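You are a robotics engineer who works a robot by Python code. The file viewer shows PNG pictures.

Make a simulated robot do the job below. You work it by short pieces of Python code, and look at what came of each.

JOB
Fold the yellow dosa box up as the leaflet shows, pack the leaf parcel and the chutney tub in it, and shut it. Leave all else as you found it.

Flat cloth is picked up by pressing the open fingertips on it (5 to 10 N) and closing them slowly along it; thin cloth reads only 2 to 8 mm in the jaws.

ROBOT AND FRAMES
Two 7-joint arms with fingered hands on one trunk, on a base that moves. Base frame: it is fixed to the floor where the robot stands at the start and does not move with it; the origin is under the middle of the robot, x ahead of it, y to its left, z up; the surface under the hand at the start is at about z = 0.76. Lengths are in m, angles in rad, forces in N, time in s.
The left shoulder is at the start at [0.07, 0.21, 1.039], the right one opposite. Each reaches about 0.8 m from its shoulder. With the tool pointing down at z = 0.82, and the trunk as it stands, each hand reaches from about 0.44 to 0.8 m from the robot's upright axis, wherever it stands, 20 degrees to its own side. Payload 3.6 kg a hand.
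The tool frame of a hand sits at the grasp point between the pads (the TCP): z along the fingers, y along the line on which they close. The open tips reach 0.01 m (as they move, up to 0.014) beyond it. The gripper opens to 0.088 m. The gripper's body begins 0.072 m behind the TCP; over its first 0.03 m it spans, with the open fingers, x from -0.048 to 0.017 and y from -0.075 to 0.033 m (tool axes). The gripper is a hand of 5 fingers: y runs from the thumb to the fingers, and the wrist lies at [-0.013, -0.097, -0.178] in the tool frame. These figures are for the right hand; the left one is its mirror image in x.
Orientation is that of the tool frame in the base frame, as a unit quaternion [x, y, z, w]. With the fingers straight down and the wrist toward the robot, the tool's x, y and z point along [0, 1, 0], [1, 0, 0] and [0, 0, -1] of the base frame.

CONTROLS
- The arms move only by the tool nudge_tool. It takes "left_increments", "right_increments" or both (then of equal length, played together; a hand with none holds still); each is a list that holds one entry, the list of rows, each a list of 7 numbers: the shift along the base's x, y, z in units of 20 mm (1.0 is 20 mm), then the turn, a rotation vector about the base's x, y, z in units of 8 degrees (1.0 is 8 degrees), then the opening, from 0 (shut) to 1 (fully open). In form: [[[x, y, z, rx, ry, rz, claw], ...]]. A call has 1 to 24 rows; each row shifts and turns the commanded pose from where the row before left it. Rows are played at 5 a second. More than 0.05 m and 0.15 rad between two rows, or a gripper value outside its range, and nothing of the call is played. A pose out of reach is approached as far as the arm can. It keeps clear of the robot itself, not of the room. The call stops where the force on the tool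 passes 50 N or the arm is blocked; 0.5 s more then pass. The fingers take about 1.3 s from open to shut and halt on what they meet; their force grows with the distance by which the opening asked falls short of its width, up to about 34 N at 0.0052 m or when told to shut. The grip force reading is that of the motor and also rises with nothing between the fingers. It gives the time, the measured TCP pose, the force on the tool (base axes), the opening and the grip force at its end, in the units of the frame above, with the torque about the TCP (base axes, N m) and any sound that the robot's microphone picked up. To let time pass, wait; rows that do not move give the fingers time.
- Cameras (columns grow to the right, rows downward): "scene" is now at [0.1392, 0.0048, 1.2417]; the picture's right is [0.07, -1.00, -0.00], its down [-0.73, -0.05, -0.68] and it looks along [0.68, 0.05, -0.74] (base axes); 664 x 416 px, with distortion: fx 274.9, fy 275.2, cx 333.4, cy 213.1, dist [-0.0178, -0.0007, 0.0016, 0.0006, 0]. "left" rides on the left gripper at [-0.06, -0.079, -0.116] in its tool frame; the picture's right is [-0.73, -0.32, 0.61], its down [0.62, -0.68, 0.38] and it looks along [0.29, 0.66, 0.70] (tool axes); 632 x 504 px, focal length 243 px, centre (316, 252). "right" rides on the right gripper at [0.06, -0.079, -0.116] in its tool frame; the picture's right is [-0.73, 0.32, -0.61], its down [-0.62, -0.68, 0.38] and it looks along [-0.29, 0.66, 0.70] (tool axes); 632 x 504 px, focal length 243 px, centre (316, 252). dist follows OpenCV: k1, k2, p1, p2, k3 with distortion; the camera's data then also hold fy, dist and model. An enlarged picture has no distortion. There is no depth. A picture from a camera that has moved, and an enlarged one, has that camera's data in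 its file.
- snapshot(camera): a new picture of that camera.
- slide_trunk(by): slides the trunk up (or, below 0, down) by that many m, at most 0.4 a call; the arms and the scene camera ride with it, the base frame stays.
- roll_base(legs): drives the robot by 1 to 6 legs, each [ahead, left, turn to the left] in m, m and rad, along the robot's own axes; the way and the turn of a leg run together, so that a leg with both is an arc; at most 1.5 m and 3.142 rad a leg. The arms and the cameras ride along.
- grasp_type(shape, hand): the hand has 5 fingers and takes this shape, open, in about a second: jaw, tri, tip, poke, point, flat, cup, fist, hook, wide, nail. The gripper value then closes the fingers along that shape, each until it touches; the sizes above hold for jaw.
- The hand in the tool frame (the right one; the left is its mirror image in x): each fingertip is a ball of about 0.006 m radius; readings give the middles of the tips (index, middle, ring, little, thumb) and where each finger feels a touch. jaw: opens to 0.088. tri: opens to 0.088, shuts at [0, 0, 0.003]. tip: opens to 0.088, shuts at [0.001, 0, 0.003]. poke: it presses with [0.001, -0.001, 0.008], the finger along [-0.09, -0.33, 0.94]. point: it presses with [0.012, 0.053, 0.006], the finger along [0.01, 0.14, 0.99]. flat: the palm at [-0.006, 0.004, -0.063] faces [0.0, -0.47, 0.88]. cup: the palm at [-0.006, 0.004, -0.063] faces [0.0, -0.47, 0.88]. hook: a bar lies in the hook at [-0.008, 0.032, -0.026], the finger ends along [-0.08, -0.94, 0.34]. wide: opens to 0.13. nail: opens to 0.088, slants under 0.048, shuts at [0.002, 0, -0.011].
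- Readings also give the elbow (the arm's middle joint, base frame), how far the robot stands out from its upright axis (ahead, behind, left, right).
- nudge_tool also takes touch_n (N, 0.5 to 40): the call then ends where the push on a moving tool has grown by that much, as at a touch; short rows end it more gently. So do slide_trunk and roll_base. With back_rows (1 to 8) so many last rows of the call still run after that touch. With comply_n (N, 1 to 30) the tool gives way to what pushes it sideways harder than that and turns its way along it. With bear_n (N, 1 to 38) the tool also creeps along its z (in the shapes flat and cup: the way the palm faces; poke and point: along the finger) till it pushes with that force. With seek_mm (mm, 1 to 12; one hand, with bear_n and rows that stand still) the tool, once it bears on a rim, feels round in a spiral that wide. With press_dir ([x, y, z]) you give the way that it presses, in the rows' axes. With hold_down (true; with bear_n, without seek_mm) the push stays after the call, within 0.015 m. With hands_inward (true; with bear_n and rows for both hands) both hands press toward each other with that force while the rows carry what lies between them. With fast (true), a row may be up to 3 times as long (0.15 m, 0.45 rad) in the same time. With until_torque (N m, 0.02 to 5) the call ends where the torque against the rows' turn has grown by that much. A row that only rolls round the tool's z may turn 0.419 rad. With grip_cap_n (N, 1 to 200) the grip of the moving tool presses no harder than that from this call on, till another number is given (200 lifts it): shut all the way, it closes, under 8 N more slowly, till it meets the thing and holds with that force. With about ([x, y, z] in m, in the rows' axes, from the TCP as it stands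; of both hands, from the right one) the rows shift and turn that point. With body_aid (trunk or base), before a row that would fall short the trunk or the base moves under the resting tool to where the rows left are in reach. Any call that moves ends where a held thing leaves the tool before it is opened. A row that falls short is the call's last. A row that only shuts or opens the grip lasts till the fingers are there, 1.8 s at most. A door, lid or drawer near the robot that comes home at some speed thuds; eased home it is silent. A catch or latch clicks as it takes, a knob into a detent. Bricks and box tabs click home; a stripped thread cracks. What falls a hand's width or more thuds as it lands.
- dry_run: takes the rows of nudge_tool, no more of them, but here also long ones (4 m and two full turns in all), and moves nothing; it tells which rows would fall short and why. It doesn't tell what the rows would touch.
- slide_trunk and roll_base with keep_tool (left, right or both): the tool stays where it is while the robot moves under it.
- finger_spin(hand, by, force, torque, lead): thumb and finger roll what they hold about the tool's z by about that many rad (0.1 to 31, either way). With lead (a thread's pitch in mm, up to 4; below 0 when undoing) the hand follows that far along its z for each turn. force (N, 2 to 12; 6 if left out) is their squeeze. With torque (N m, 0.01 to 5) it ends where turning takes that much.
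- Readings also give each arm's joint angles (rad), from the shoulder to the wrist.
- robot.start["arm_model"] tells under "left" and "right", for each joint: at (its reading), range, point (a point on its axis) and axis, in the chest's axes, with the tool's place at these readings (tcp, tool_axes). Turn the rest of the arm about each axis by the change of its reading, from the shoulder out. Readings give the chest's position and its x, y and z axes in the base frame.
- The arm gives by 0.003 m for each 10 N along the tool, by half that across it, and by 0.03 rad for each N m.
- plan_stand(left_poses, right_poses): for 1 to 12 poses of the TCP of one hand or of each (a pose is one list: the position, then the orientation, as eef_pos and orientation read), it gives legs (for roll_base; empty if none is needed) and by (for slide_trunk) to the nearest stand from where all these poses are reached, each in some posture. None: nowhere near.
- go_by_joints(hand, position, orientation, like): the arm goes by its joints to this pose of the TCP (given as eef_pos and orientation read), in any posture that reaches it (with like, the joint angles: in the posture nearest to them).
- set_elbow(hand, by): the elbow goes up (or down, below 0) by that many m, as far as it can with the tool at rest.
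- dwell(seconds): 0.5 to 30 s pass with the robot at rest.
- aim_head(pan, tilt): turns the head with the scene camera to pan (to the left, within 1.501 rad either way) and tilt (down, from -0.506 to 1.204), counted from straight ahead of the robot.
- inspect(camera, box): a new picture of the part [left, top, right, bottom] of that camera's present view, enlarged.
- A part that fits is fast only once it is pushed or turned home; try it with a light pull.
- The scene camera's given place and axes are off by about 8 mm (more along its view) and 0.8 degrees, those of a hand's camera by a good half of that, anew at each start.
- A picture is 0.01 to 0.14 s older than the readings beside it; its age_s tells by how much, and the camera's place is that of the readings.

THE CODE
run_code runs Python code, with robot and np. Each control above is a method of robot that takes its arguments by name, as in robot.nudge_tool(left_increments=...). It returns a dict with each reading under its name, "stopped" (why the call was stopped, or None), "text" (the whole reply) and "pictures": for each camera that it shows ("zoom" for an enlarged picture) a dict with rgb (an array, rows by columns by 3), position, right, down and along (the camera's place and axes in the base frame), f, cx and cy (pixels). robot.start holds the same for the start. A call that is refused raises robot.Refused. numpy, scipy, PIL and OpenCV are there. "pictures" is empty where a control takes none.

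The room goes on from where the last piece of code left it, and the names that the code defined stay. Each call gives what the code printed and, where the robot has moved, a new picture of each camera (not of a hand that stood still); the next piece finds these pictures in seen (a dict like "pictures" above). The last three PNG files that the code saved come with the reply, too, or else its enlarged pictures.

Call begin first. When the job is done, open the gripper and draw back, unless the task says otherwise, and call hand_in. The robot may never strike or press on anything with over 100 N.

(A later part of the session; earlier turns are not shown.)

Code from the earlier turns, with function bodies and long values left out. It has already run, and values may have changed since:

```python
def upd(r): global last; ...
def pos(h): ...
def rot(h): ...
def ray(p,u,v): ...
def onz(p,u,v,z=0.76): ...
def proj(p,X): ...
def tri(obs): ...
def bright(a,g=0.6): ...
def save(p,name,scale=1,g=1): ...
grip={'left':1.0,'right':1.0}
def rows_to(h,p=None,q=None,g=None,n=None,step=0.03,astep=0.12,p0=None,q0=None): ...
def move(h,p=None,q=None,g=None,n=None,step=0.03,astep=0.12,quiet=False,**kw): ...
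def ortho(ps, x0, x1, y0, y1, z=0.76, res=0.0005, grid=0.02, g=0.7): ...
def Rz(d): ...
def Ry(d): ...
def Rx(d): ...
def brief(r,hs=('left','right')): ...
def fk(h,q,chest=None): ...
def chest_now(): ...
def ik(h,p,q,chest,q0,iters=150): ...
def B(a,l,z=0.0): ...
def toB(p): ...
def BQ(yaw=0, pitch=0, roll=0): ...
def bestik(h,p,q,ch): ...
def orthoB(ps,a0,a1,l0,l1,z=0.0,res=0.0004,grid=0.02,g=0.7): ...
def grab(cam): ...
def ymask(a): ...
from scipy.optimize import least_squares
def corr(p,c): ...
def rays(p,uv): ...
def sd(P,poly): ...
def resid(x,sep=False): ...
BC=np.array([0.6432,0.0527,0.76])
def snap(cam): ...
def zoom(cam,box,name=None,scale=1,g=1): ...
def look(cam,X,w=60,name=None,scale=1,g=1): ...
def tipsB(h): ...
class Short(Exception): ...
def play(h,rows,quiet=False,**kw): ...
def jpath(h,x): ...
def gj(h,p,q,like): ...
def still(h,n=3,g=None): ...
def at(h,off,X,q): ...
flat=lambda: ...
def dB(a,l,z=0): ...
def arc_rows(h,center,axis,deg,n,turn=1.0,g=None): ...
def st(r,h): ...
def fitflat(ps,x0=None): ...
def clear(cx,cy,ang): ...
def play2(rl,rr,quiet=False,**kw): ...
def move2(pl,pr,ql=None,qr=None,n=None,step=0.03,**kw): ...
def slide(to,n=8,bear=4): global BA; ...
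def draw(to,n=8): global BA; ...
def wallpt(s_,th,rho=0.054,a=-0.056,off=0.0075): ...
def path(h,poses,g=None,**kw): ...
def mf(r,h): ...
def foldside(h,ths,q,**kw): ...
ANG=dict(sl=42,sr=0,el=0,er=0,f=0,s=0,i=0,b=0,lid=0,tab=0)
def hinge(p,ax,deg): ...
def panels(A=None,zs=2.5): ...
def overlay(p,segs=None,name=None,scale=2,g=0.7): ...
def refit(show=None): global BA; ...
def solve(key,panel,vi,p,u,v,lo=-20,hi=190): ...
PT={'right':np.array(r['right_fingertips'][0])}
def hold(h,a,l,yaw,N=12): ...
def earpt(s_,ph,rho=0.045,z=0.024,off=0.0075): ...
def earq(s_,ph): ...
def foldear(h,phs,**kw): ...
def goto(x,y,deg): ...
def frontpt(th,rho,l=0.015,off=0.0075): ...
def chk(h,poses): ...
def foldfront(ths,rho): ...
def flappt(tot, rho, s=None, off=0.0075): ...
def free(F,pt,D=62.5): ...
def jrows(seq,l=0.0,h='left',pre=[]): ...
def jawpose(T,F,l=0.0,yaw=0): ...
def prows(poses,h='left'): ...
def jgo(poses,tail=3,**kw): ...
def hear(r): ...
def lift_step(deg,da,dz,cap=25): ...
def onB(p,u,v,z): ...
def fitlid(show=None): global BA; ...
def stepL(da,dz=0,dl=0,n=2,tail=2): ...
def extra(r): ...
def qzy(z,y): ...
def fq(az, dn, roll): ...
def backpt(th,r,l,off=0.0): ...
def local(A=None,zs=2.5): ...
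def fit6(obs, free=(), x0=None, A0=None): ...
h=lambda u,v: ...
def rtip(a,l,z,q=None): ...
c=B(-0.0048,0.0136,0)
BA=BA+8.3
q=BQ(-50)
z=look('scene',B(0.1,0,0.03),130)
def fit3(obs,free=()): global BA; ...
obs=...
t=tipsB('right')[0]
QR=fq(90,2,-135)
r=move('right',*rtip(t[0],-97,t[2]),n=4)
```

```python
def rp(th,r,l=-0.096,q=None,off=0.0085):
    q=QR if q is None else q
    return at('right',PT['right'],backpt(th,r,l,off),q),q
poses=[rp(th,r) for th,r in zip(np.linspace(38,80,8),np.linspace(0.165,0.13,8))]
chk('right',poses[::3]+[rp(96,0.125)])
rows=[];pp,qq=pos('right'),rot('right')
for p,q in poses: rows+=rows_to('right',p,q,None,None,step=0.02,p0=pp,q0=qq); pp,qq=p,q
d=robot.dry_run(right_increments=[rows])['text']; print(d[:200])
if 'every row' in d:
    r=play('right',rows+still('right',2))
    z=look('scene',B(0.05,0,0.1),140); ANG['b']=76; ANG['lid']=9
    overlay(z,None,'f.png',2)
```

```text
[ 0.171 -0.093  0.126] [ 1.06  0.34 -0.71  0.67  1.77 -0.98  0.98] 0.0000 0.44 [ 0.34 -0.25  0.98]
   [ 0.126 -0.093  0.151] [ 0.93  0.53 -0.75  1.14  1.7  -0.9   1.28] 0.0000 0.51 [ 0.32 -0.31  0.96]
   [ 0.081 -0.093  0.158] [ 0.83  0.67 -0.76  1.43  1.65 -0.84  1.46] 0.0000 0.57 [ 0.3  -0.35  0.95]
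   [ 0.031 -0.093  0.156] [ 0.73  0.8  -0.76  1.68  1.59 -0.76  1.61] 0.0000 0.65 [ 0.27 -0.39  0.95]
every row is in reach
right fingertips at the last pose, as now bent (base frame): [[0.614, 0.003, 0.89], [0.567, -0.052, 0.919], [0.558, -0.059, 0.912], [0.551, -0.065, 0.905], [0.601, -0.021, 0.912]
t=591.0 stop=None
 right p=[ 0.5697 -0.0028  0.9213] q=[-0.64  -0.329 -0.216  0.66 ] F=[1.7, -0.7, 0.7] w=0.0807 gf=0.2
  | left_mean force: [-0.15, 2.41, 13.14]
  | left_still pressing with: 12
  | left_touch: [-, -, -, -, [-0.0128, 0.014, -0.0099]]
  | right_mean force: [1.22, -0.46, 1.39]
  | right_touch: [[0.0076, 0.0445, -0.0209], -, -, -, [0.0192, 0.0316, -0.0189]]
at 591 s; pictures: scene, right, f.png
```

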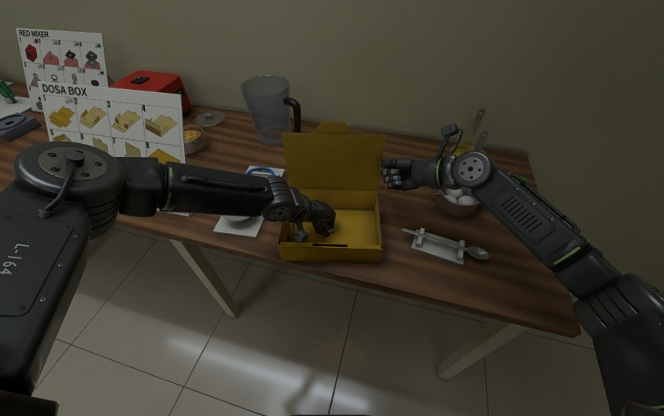

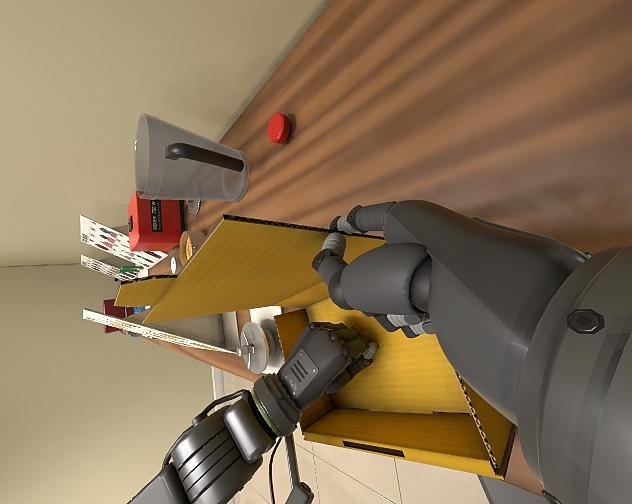

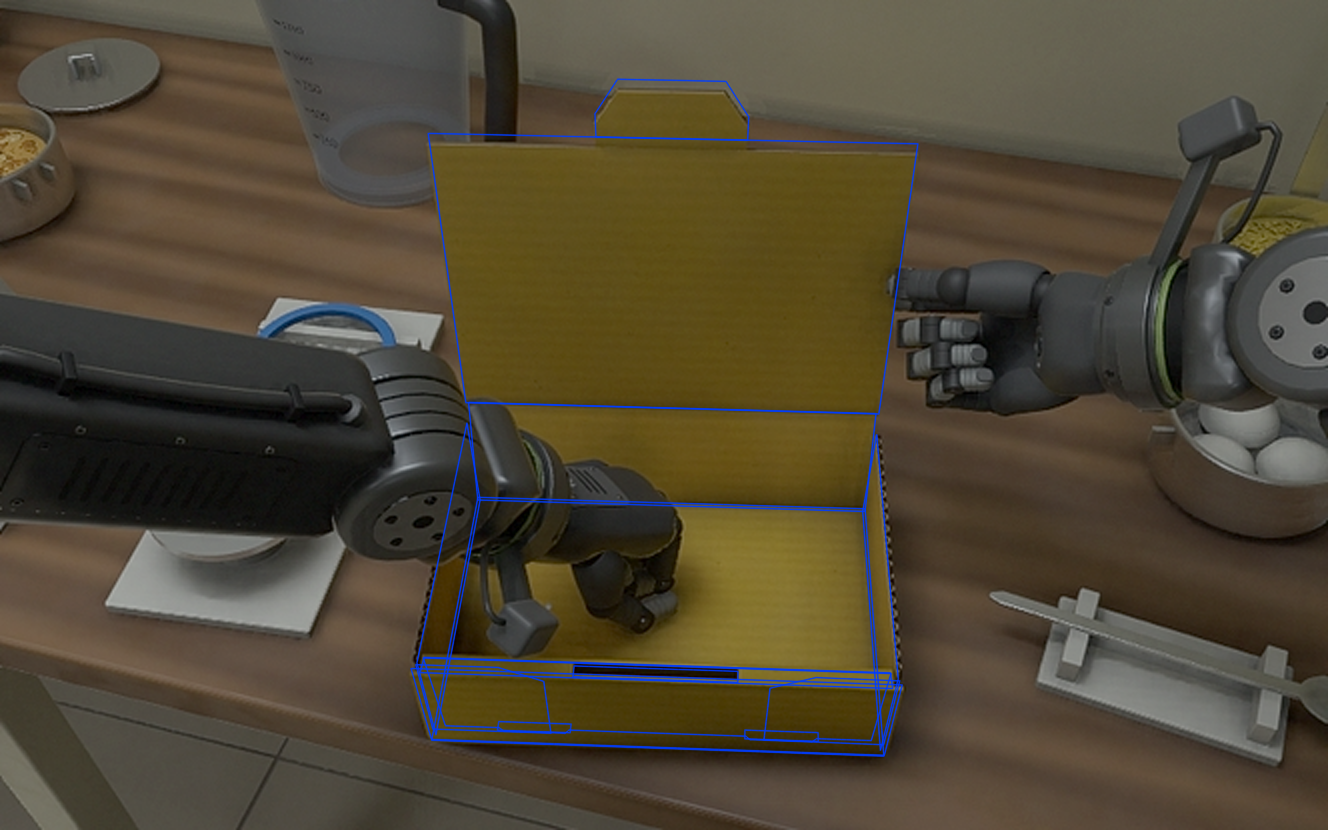

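```python
QR=fq(90,5,-105)
poses=[rp(83,0.127,q=fq(90,4,-118)),rp(87,0.125),rp(91,0.123),rp(95,0.122)]
r=path('right',poses,tail=3); brief(r,('right',)); print(extra(r))
z=look('scene',B(0.05,0,0.1),140); ANG['b']=90; ANG['lid']=10
overlay(z,None,'f.png',2)
zl=look('left',B(0.081,-0.11,0.05),80,'l.png',1.5)
```

```text
t=593.3 stop=None
 right p=[ 0.5284 -0.0115  0.887 ] q=[-0.55  -0.49  -0.369  0.567] F=[2.2, 0.5, 0.1] w=0.0000 gf=0.1
  | left_mean force: [0.35, 0.98, 12.18]
  | left_still pressing with: 12
  | left_touch: [-, -, -, -, [-0.0139, 0.0128, -0.0109]]
  | right_mean force: [2.07, 0.23, 0.66]
  | right_touch: [[0.0095, 0.0437, -0.0198], -, -, -, -]
[]
at 593 s; pictures: scene, right, f.png, l.png
```

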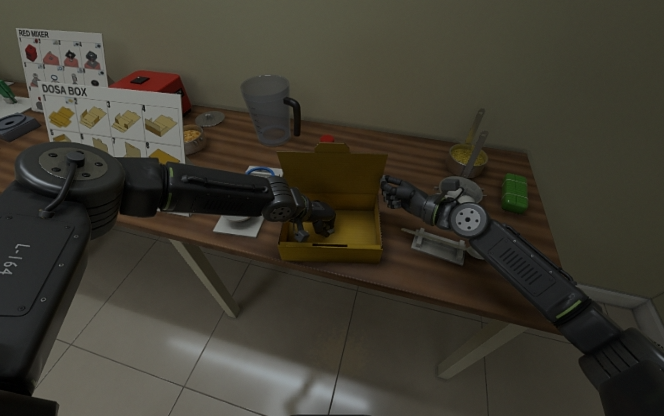

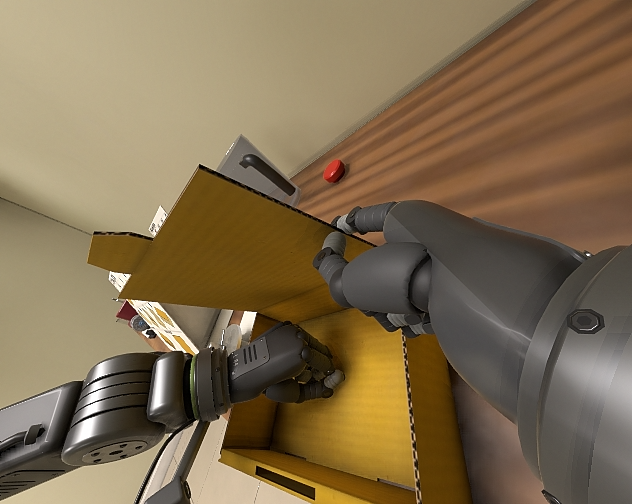

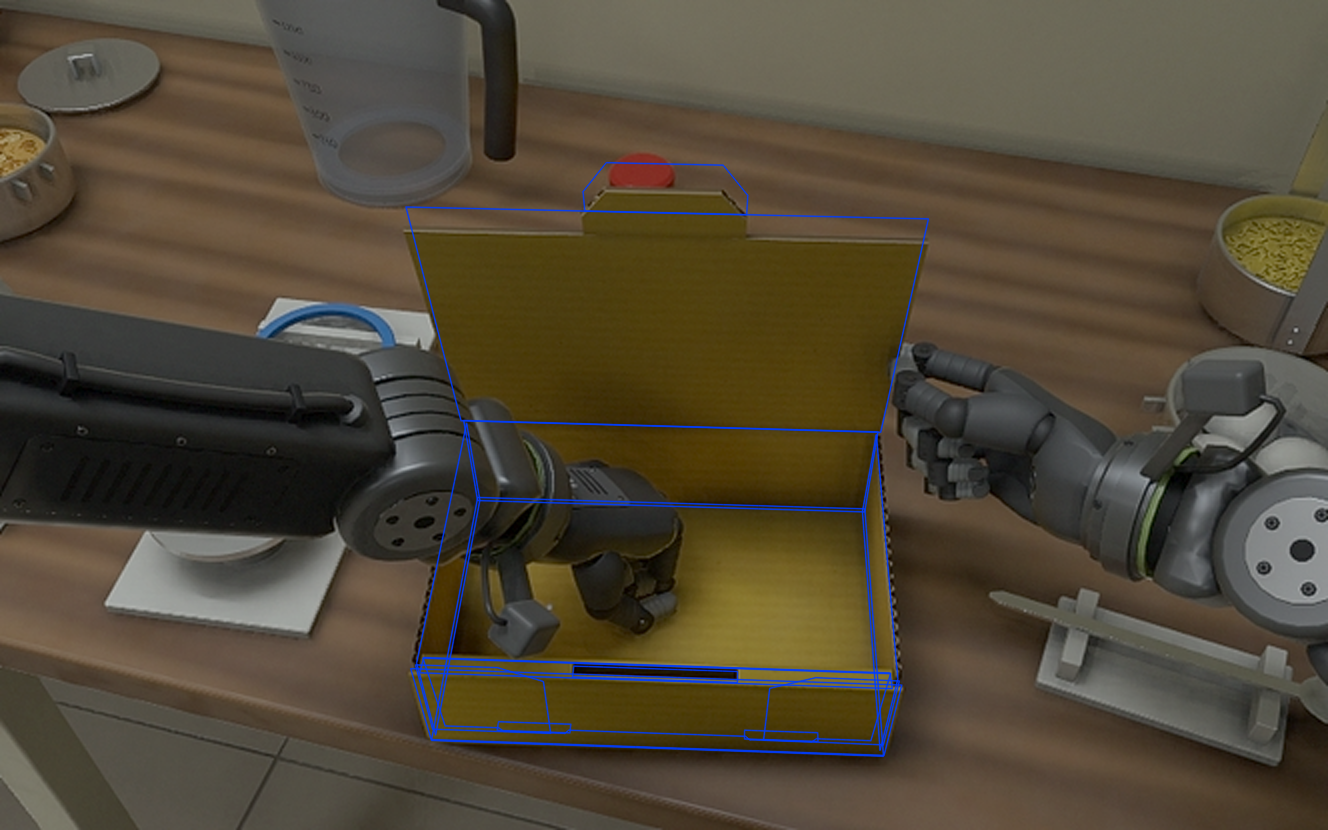

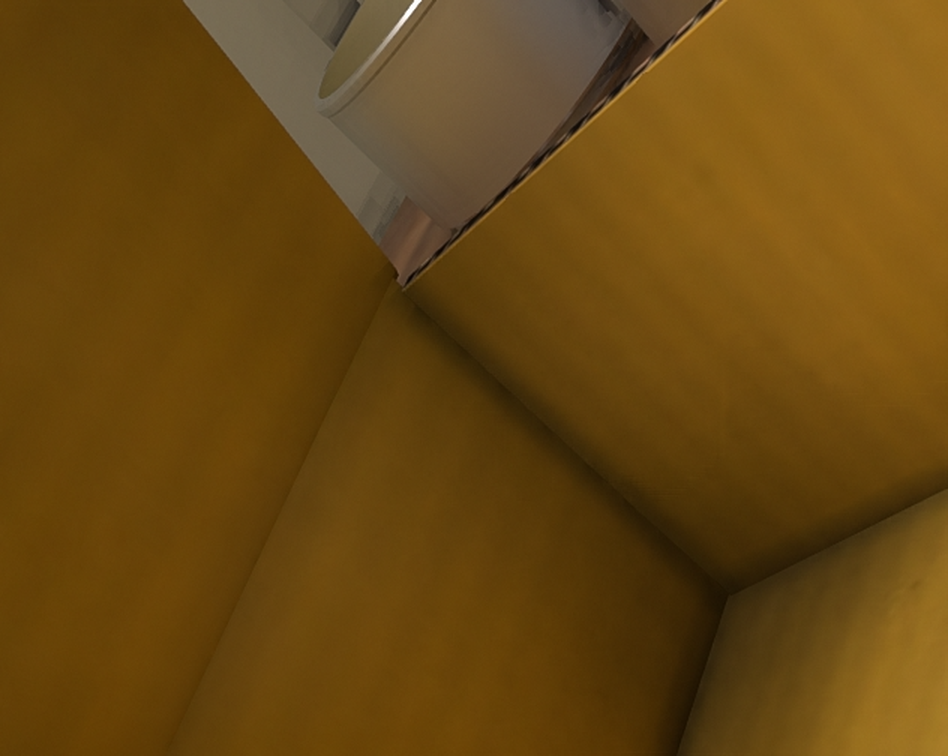

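```python
poses=[rp(88,0.124),rp(80,0.126,q=fq(90,4,-115)),rp(70,0.128,q=fq(90,4,-125)),rp(60,0.13,q=fq(90,4,-135)),rp(50,0.13,q=fq(90,4,-135)),rp(43,0.13,q=fq(90,6,-135))]
r=path('right',poses,tail=3); brief(r,('right',)); print(extra(r))
z=look('scene',B(0.05,0,0.1),140); ANG['b']=48; ANG['lid']=0
overlay(z,None,'f.png',2)
```

```text
t=596.8 stop=None
 right p=[0.6407 0.0099 0.8759] q=[ 0.659  0.34   0.203 -0.639] F=[-0.2, -0.2, -0.3] w=0.0806 gf=0.2
  | left_mean force: [0.17, 0.53, 11.67]
  | left_still pressing with: 12
  | left_touch: [-, -, -, -, [-0.013, 0.0133, -0.0096]]
  | right_mean force: [0.24, 0.13, -0.12]
[]
at 597 s; pictures: scene, right, f.png
```

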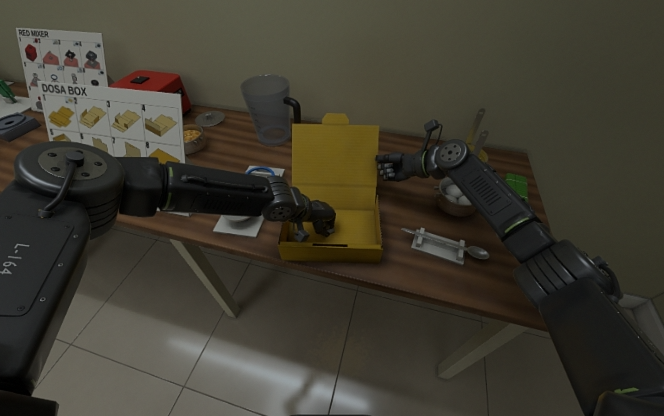

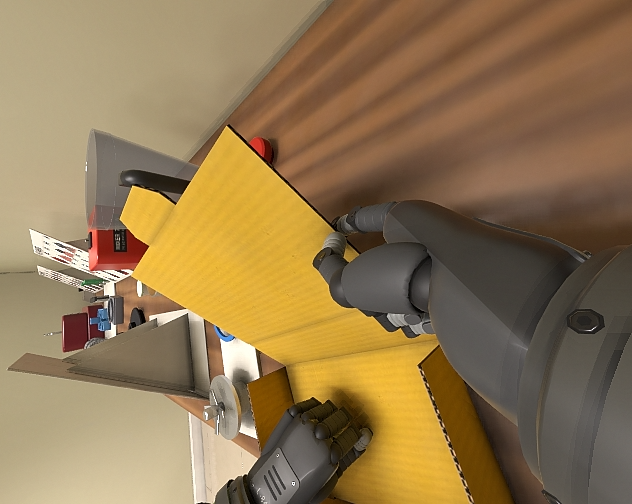

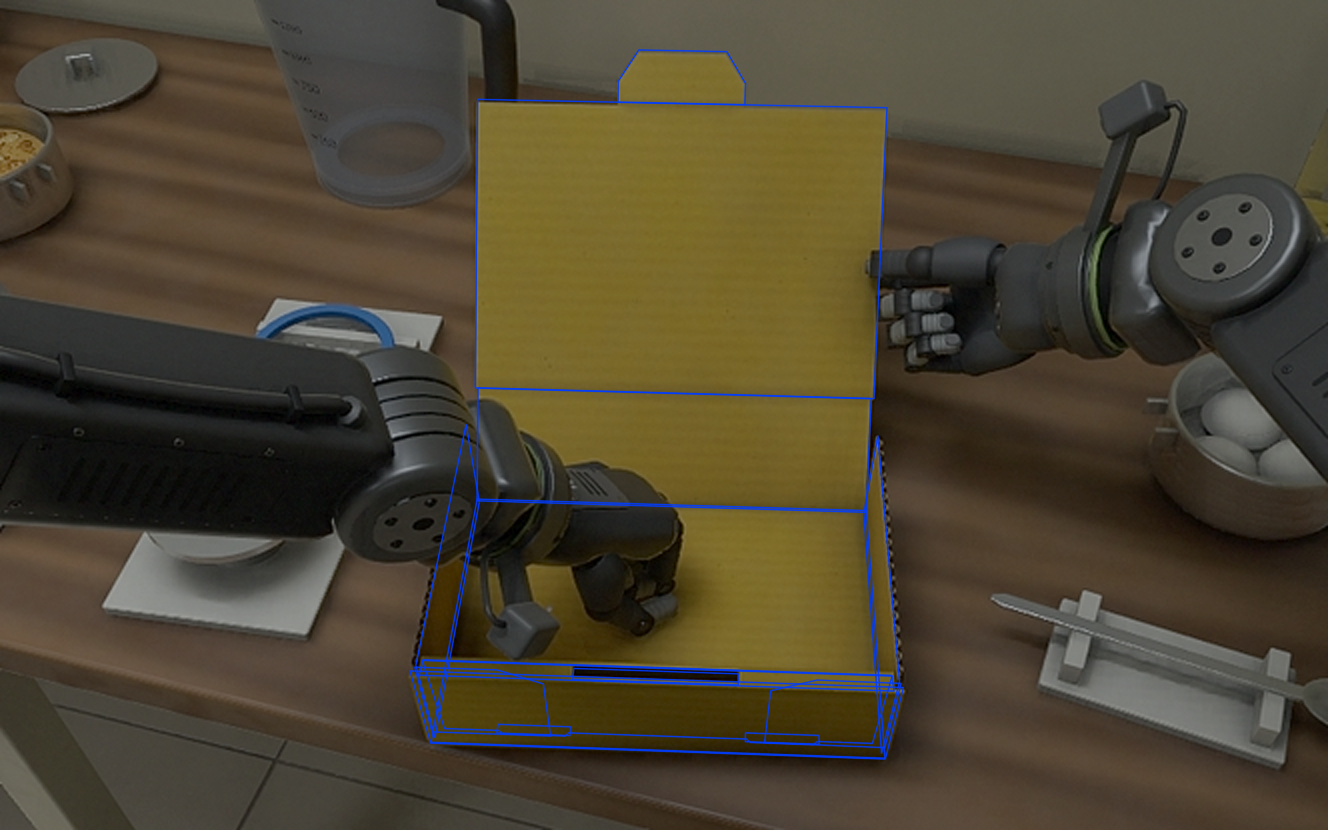

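```python
r=move('right',pos('right')+dB(0,-0.04,0),step=0.02,quiet=True)
def lidframe():
    b=np.radians(ANG['b']); t=np.radians(ANG['b']+ANG['lid'])
    C=np.array([81.5,1.3])+64.4*np.array([np.cos(b),np.sin(b)])+158.7*np.array([np.cos(t),np.sin(t)])
    return C,np.array([np.cos(t),np.sin(t)]),np.array([-np.sin(t),np.cos(t)])
def toLid(P):
    C,u,n=lidframe(); d=np.array([P[0],P[2]])-C; return np.array([d@u,d@n,P[1]])
def tabpose(T,F,l=0.008):
    C,u,n=lidframe(); T=C+T[0]*u+T[1]*n; F=C+F[0]*u+F[1]*n
    d=F-T; pitch=np.degrees(np.arctan2(d[1],d[0])); w=np.linalg.norm(d)-12.4
    q=BQ(0,pitch); mid=(T+F)/2
    return B(mid[0]/1000,l,mid[1]/1000)-q.apply([0,0,0.003]),q,float(np.clip(w/88,0,1))
seq=[((-20,50),(42,24)),((-20,12),(42,-14)),((-9,8.5),(22,-8)),((-8,7.5),(19.3,2.5)),((-8,7.5),(14,9.2)),((-8,7.5),(7.5,12))]
chk('right',[tabpose(*s)[:2] for s in seq])
print([round(tabpose(*s)[2],2) for s in seq], lidframe())
```

```text
[0.209 0.008 0.203] [ 1.49  0.08 -1.48  0.91  0.49 -0.98  1.19] 0.0000 0.44 [ 0.36 -0.15  1.08]
   [0.238 0.008 0.177] [ 1.44 -0.06 -1.42  0.58  0.48 -0.8   1.08] 0.0000 0.34 [ 0.35 -0.11  1.07]
   [0.234 0.008 0.175] [ 1.46 -0.13 -1.35  0.44  0.59 -0.81  0.91] 0.0000 0.27 [ 0.34 -0.09  1.08]
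   [0.229 0.008 0.177] [ 1.34  0.06 -1.43  0.87  0.06 -0.87  1.4 ] 0.0000 0.46 [ 0.36 -0.15  1.04]
   [0.224 0.008 0.177] [ 1.21  0.08 -1.37  0.94 -0.44 -0.89  1.66] 0.0000 0.48 [ 0.35 -0.16  1.  ]
   [0.221 0.008 0.175] [ 1.1   0.05 -1.29  0.88 -0.87 -0.89  1.89] 0.0000 0.45 [ 0.33 -0.15  0.98]
[0.62, 0.62, 0.26, 0.17, 0.11, 0.04] (array([230.783 , 167.0956]), array([0.6691, 0.7431]), array([-0.7431,  0.6691]))
at 598 s; pictures: scene, right
```

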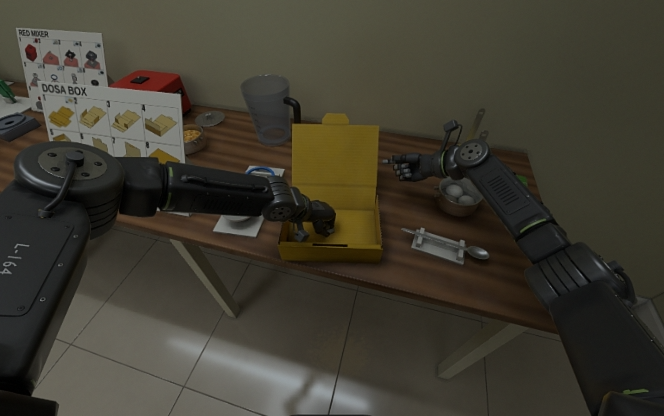

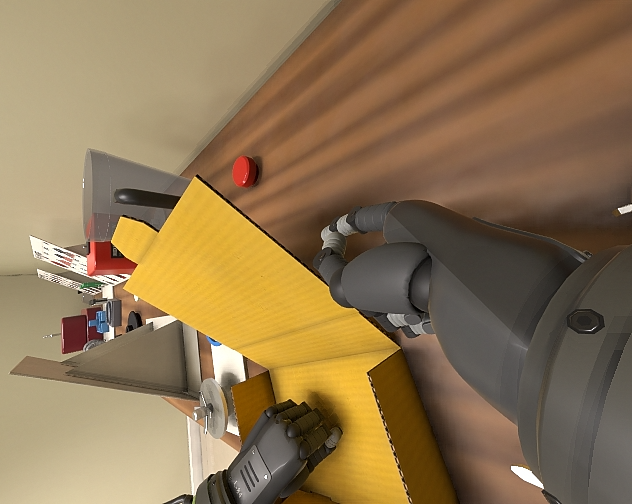

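```python
p0,q0,g0=tabpose((-20,60),(42,34))
r=move('right',B(0.13,-0.15,0.24),quiet=True)
rows=rows_to('right',p0,q0); d=robot.dry_run(right_increments=[rows])['text']; print(d[:200])
if 'every row' in d:
    r=play('right',rows)
    r=upd(robot.grasp_type(shape='jaw',hand='right')); grip['right']=1
    r=play('right',still('right',3,g0)); print(r['right_joint angles'])
    print([toLid(t).round(1) for t in tipsB('right')])
    zr=snap('right'); overlay(zr,None,'r.png',2)
```

```text
every row is in reach
right fingertips at the last pose, as now bent (base frame): [[0.733, 0.137, 0.992], [0.663, 0.107, 1.01], [0.661, 0.093, 1.013], [0.661, 0.083, 1.017], [0.699, 0.136, 1.0]]
t=602.9 stop=None
 right p=[0.6873 0.118  0.9692] q=[0.632 0.743 0.167 0.143] F=[-0.1, -0.6, 0.2] w=0.0806 gf=0.0
  | left_still pressing with: 12
  | left_touch: [-, -, -, -, [-0.0131, 0.0136, -0.01]]
t=605.3 stop=None
 right p=[0.6871 0.1182 0.9692] q=[0.633 0.743 0.166 0.142] F=[0.5, 0.0, -0.3] w=0.0557 gf=0.0
  | left_mean force: [0.33, -1.07, 11.55]
  | left_still pressing with: 12
  | left_touch: [-, -, -, -, [-0.0125, 0.013, -0.0093]]
  | right_mean force: [0.02, -0.01, -0.18]
[1.511, 0.119, -1.52, 1.009, 0.508, -1.021, 1.234]
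[array([37.6, 34.7, 13.4]), array([38.3, 35.1, -0.7]), array([ 40.7,  36.9, -15.5]), array([ 45.9,  45.2, -27.4]), array([-24.2,  59.9,   7.9])]
at 605 s; pictures: scene, right, r.png
```

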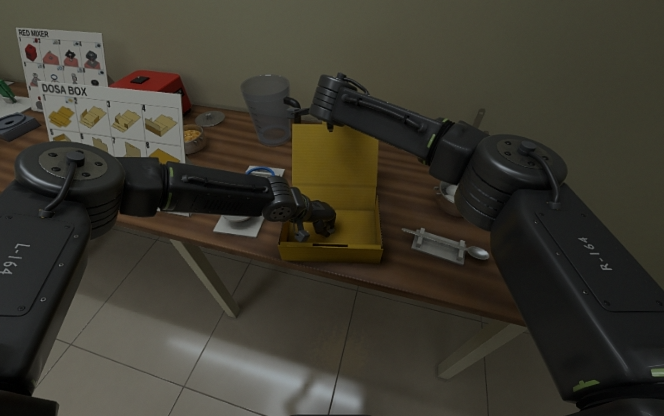

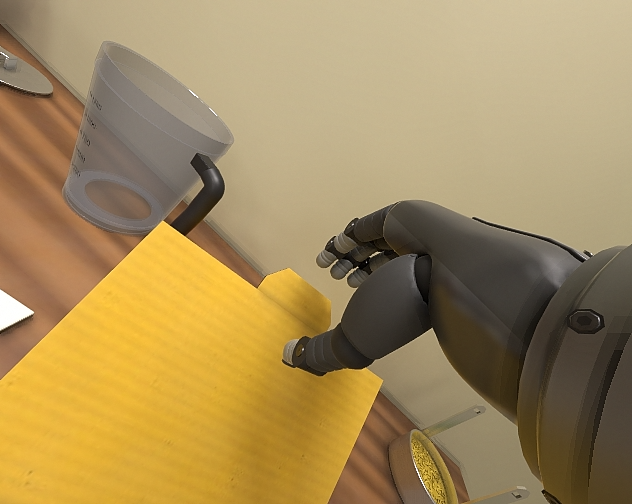

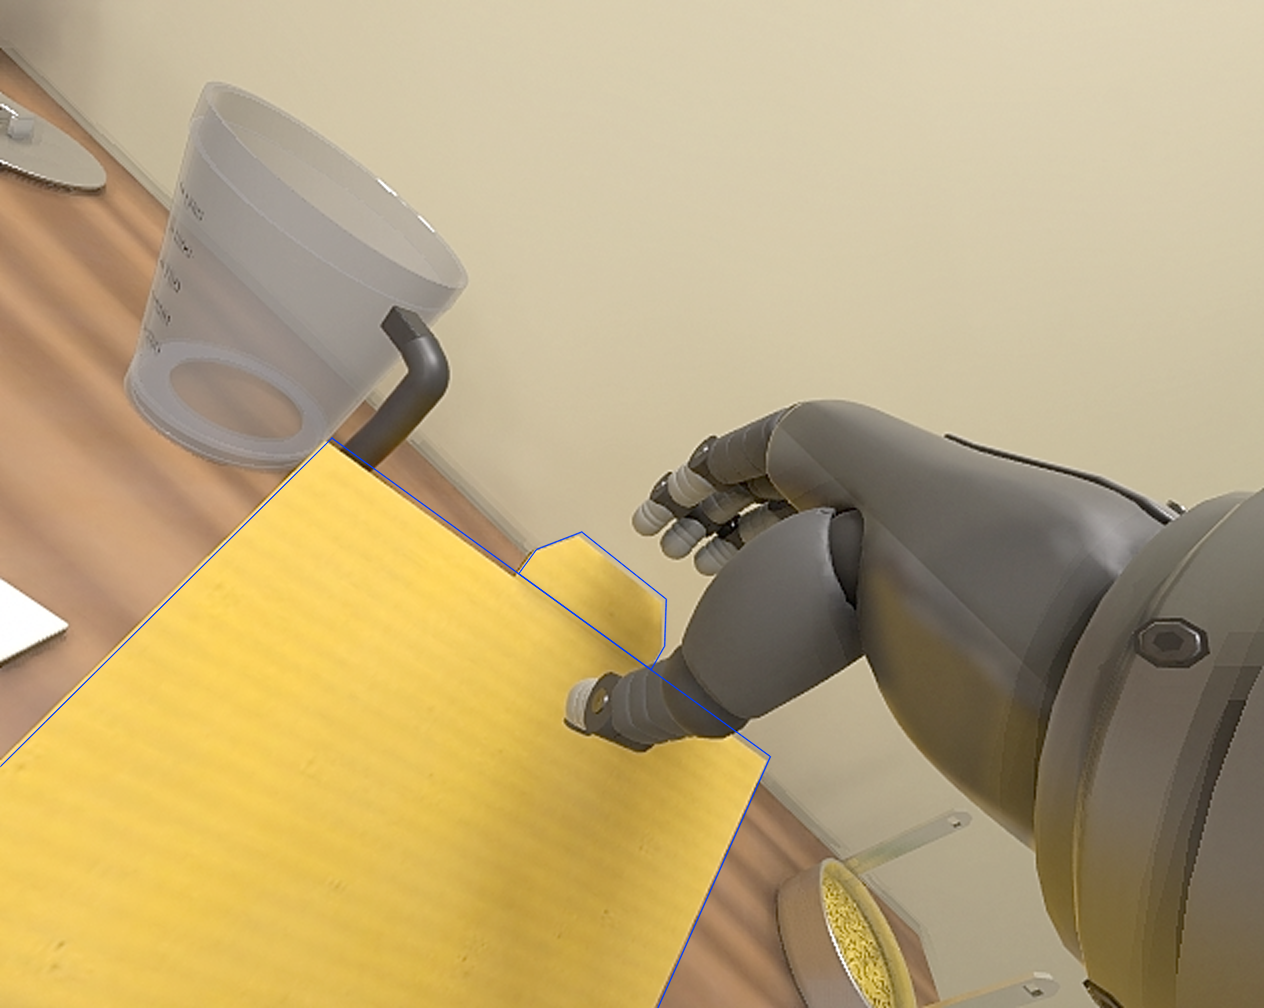

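```python
def tgo(seq,l=-0.005,tail=3,**kw):
    rows=prows([tabpose(T,F,l) for T,F in seq],'right'); grip['right']=rows[-1][6]
    r=play('right',rows+still('right',tail),quiet=True,**kw)
    tp=[toLid(t).round(1) for t in tipsB('right')]
    print(r['stopped'],'F',mf(r,'right'),'w',r['right_grip_width'],'gf',r['right_grip_force'],'idx',tp[0],'little',tp[3],'thumb',tp[4],[t is not None for t in (r.get('right_touch') or [])],extra(r)); return r
r=tgo([((-16,13),(45,-16))],grip_cap_n=12)
ims=[look('right',B(0.235,0,0.175),120)['rgb']]
r=tgo([((-12,11),(36,-14)),((-9,9),(25,-10))])
ims.append(look('right',B(0.235,0,0.175),120)['rgb'])
save(np.hstack(ims),'r.png',1.4)
```

```text
None F [ 0.32 -0.02  0.06] w 0.0556 gf 0.1 idx [ 44.  -15.6   1.8] little [ 52.9  -5.5 -38.9] thumb [-16.6  12.4  -3.8] [] []
None F [ 0.1  -0.21 -0.11] w 0.0268 gf 0.1 idx [21.9 -8.9 -1.4] little [ 31.    1.1 -42.7] thumb [-11.4  10.4  -6.9] [] []
at 609 s; pictures: scene, right, r.png
```

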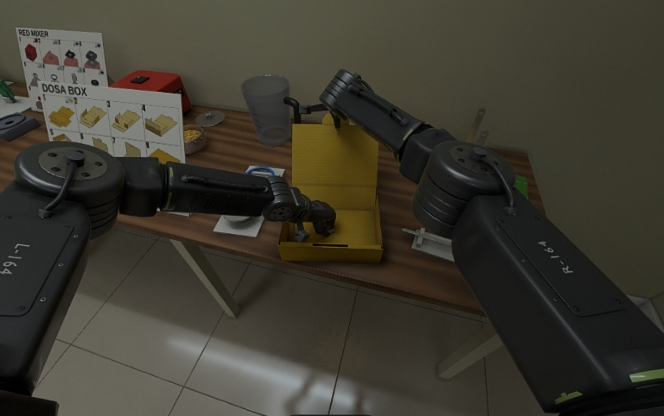

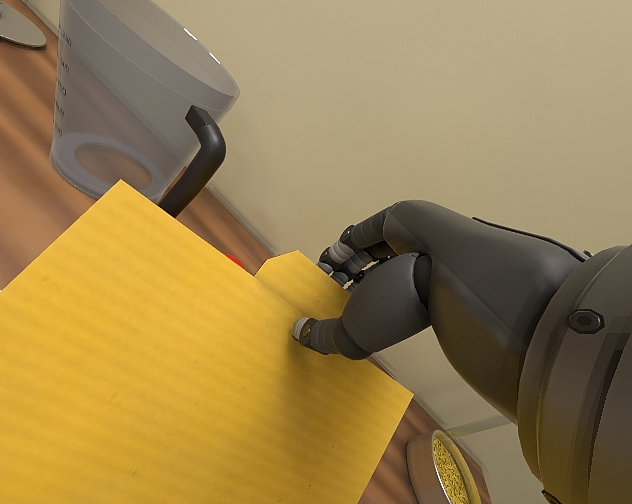

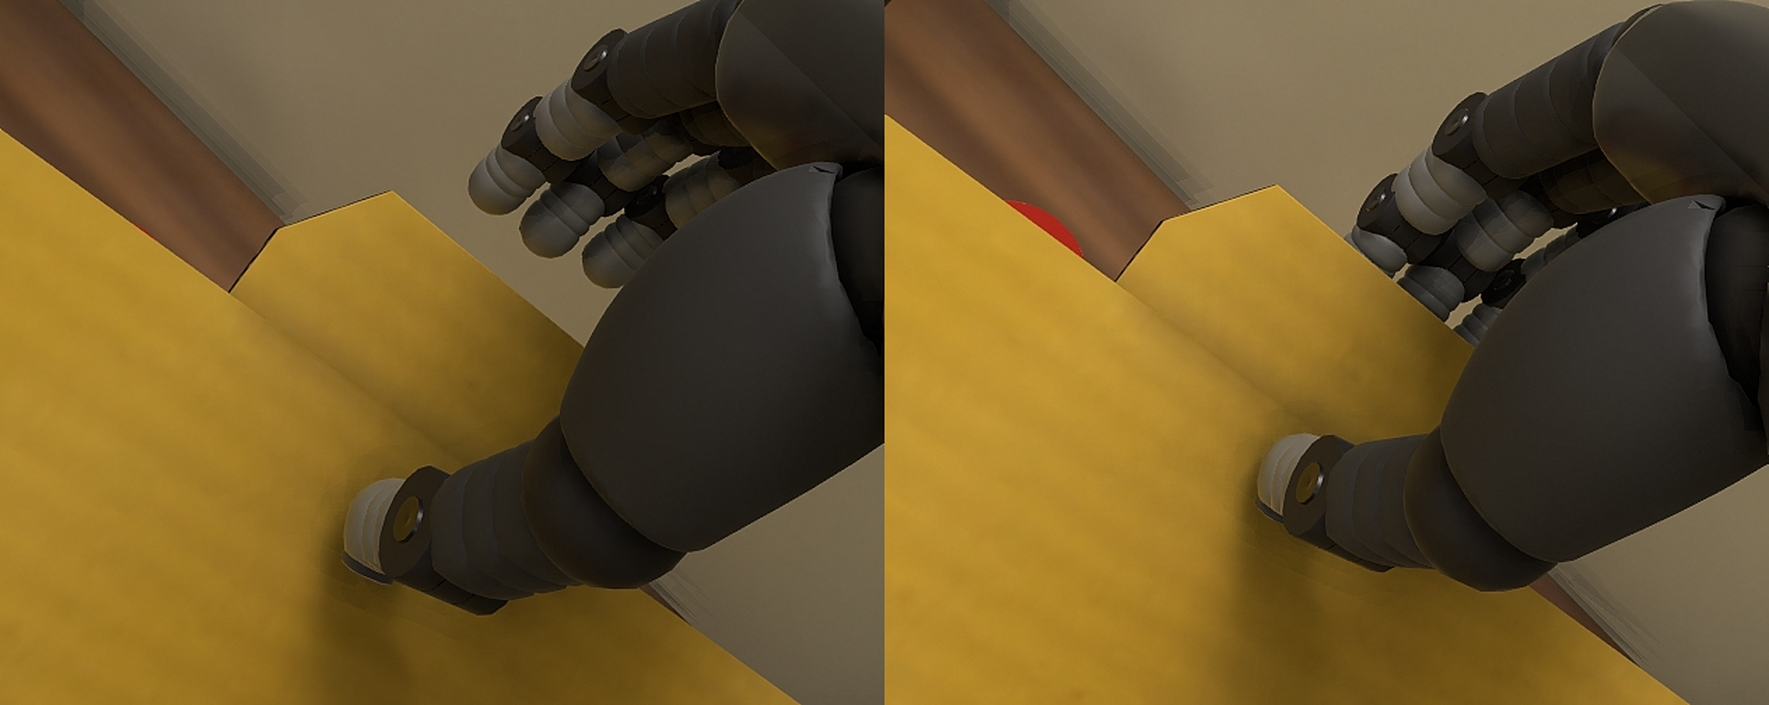

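```python
ims=[]
r=tgo([((-10,7),(25,-3)),((-10,7),(24,4))],l=-0.004)
ims.append(look('right',B(0.235,0,0.175),120)['rgb'])
r=tgo([((-9,7),(21,9)),((-9,7),(17,12))],l=-0.004)
ims.append(look('right',B(0.235,0,0.175),120)['rgb'])
save(np.hstack(ims),'r.png',1.4)
```

```text
None F [ 0.82 -1.32  1.65] w 0.0173 gf 0.8 idx [23.1  5.5  0.4] little [ 20.5  18.  -40. ] thumb [-3.3  8.6 -4.7] [True, True, True, False, True] []
None F [ 0.82 -0.6   1.51] w 0.0115 gf 1.7 idx [17.6 11.9  2.3] little [ 11.2  23.7 -39.7] thumb [-4.1  8.7 -3. ] [True, True, False, False, True] []
at 613 s; pictures: scene, right, r.png
```

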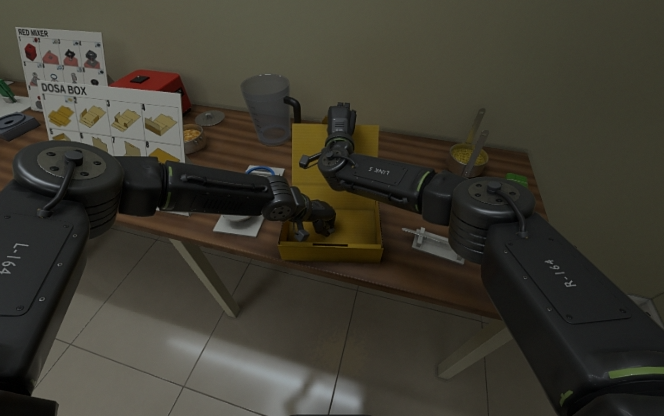

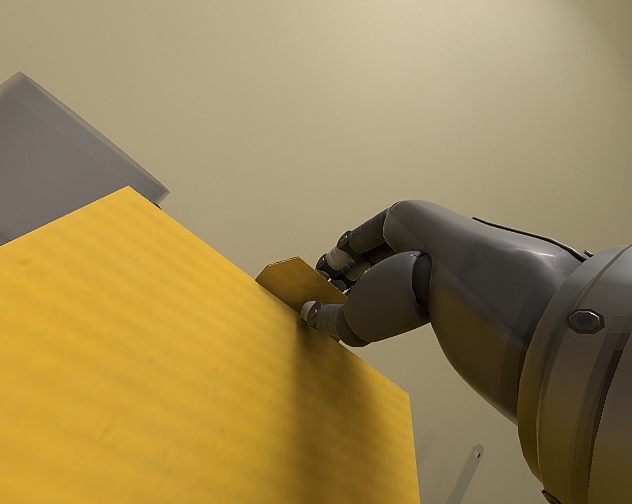

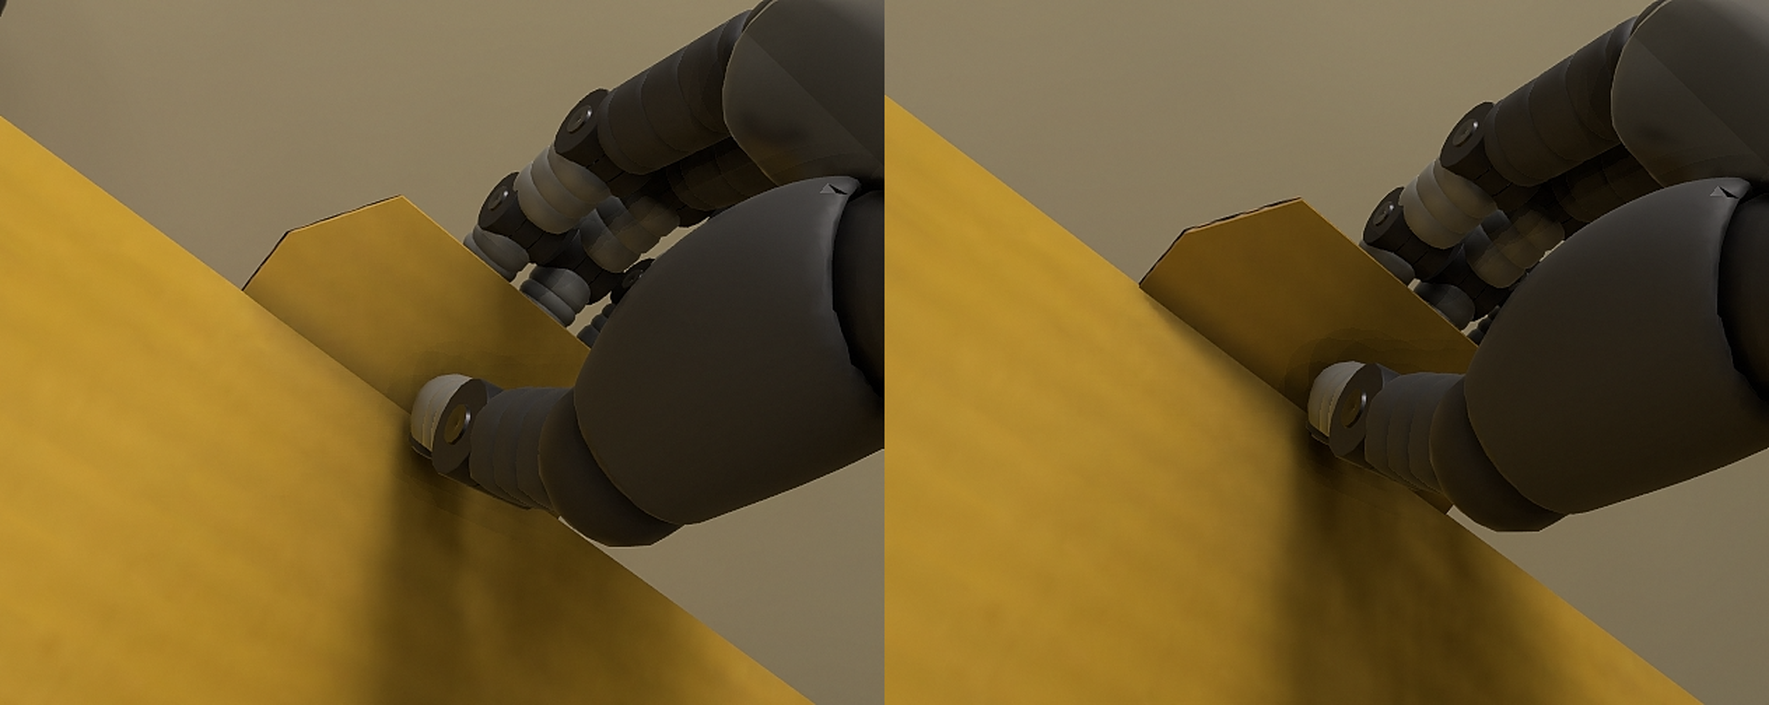

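```python
r=tgo([((-14,7.5),(14,15.5)),((-20,8),(10,18))],l=-0.003)
z1=look('right',B(0.235,0.02,0.175),170); ANG['tab']=82; a1=overlay(z1,None,None,1.4)
r=tgo([((-27,10),(7,19.5)),((-34,13),(4,20))],l=-0.003)
z2=look('right',B(0.235,0.02,0.175),170); ANG['tab']=98; a2=overlay(z2,None,None,1.4)
save(np.hstack([a1,a2]),'r.png')
```

```text
None F [ 1.35 -1.26  2.43] w 0.02 gf 0.1 idx [11.5 17.8  1.4] little [  3.3  29.8 -40.2] thumb [-16.4  10.9  -4.5] [True, True, False, False, True] []
None F [ 1.57 -0.17  1.93] w 0.0311 gf 0.1 idx [ 2.2 18.7  3.8] little [  0.3  31.5 -37.9] thumb [-38.3  12.2  -0.2] [True, True, True, False, False] []
at 616 s; pictures: scene, right, r.png
```

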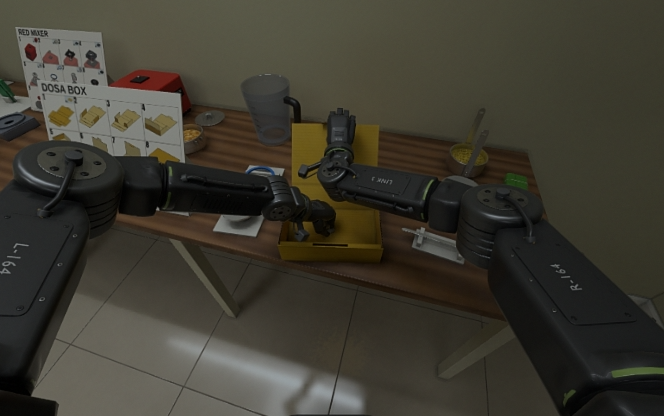

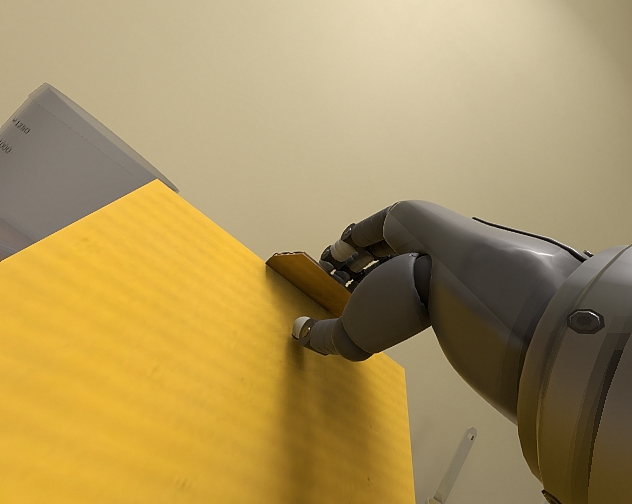

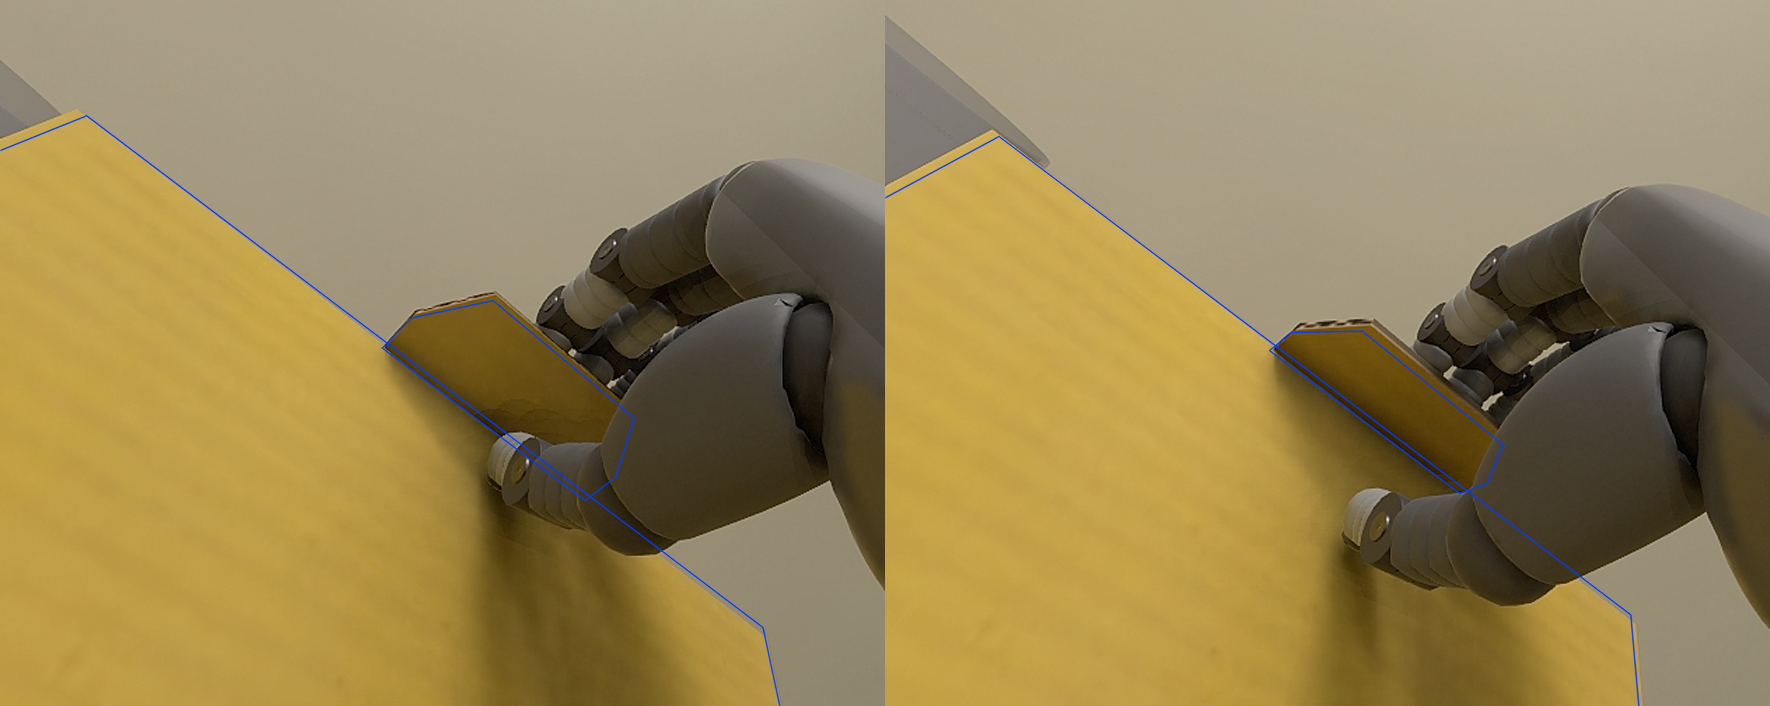

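```python
r=tgo([((-38,14),(0,20)),((-41,14),(-3,19.5))],l=-0.003)
z1=look('right',B(0.235,0.02,0.175),170); ANG['tab']=115; a1=overlay(z1,None,None,1.4)
r=tgo([((-44,13),(-6,18))],l=-0.003)
z2=look('right',B(0.235,0.02,0.175),170); ANG['tab']=125; a2=overlay(z2,None,None,1.4)
save(np.hstack([a1,a2]),'r.png')
```

```text
None F [1.8  0.33 1.75] w 0.0294 gf 0.0 idx [-1.1 22.   1.7] little [ -2.  35. -40.] thumb [-41.7  17.2  -2.7] [True, True, False, False, False] []
None F [ 1.79 -0.09  2.21] w 0.0286 gf 0.2 idx [-2.9 16.7  4.7] little [ -4.   29.3 -38.4] thumb [-43.9  11.9  -1.2] [True, True, False, False, False] []
at 618 s; pictures: scene, right, r.png
```

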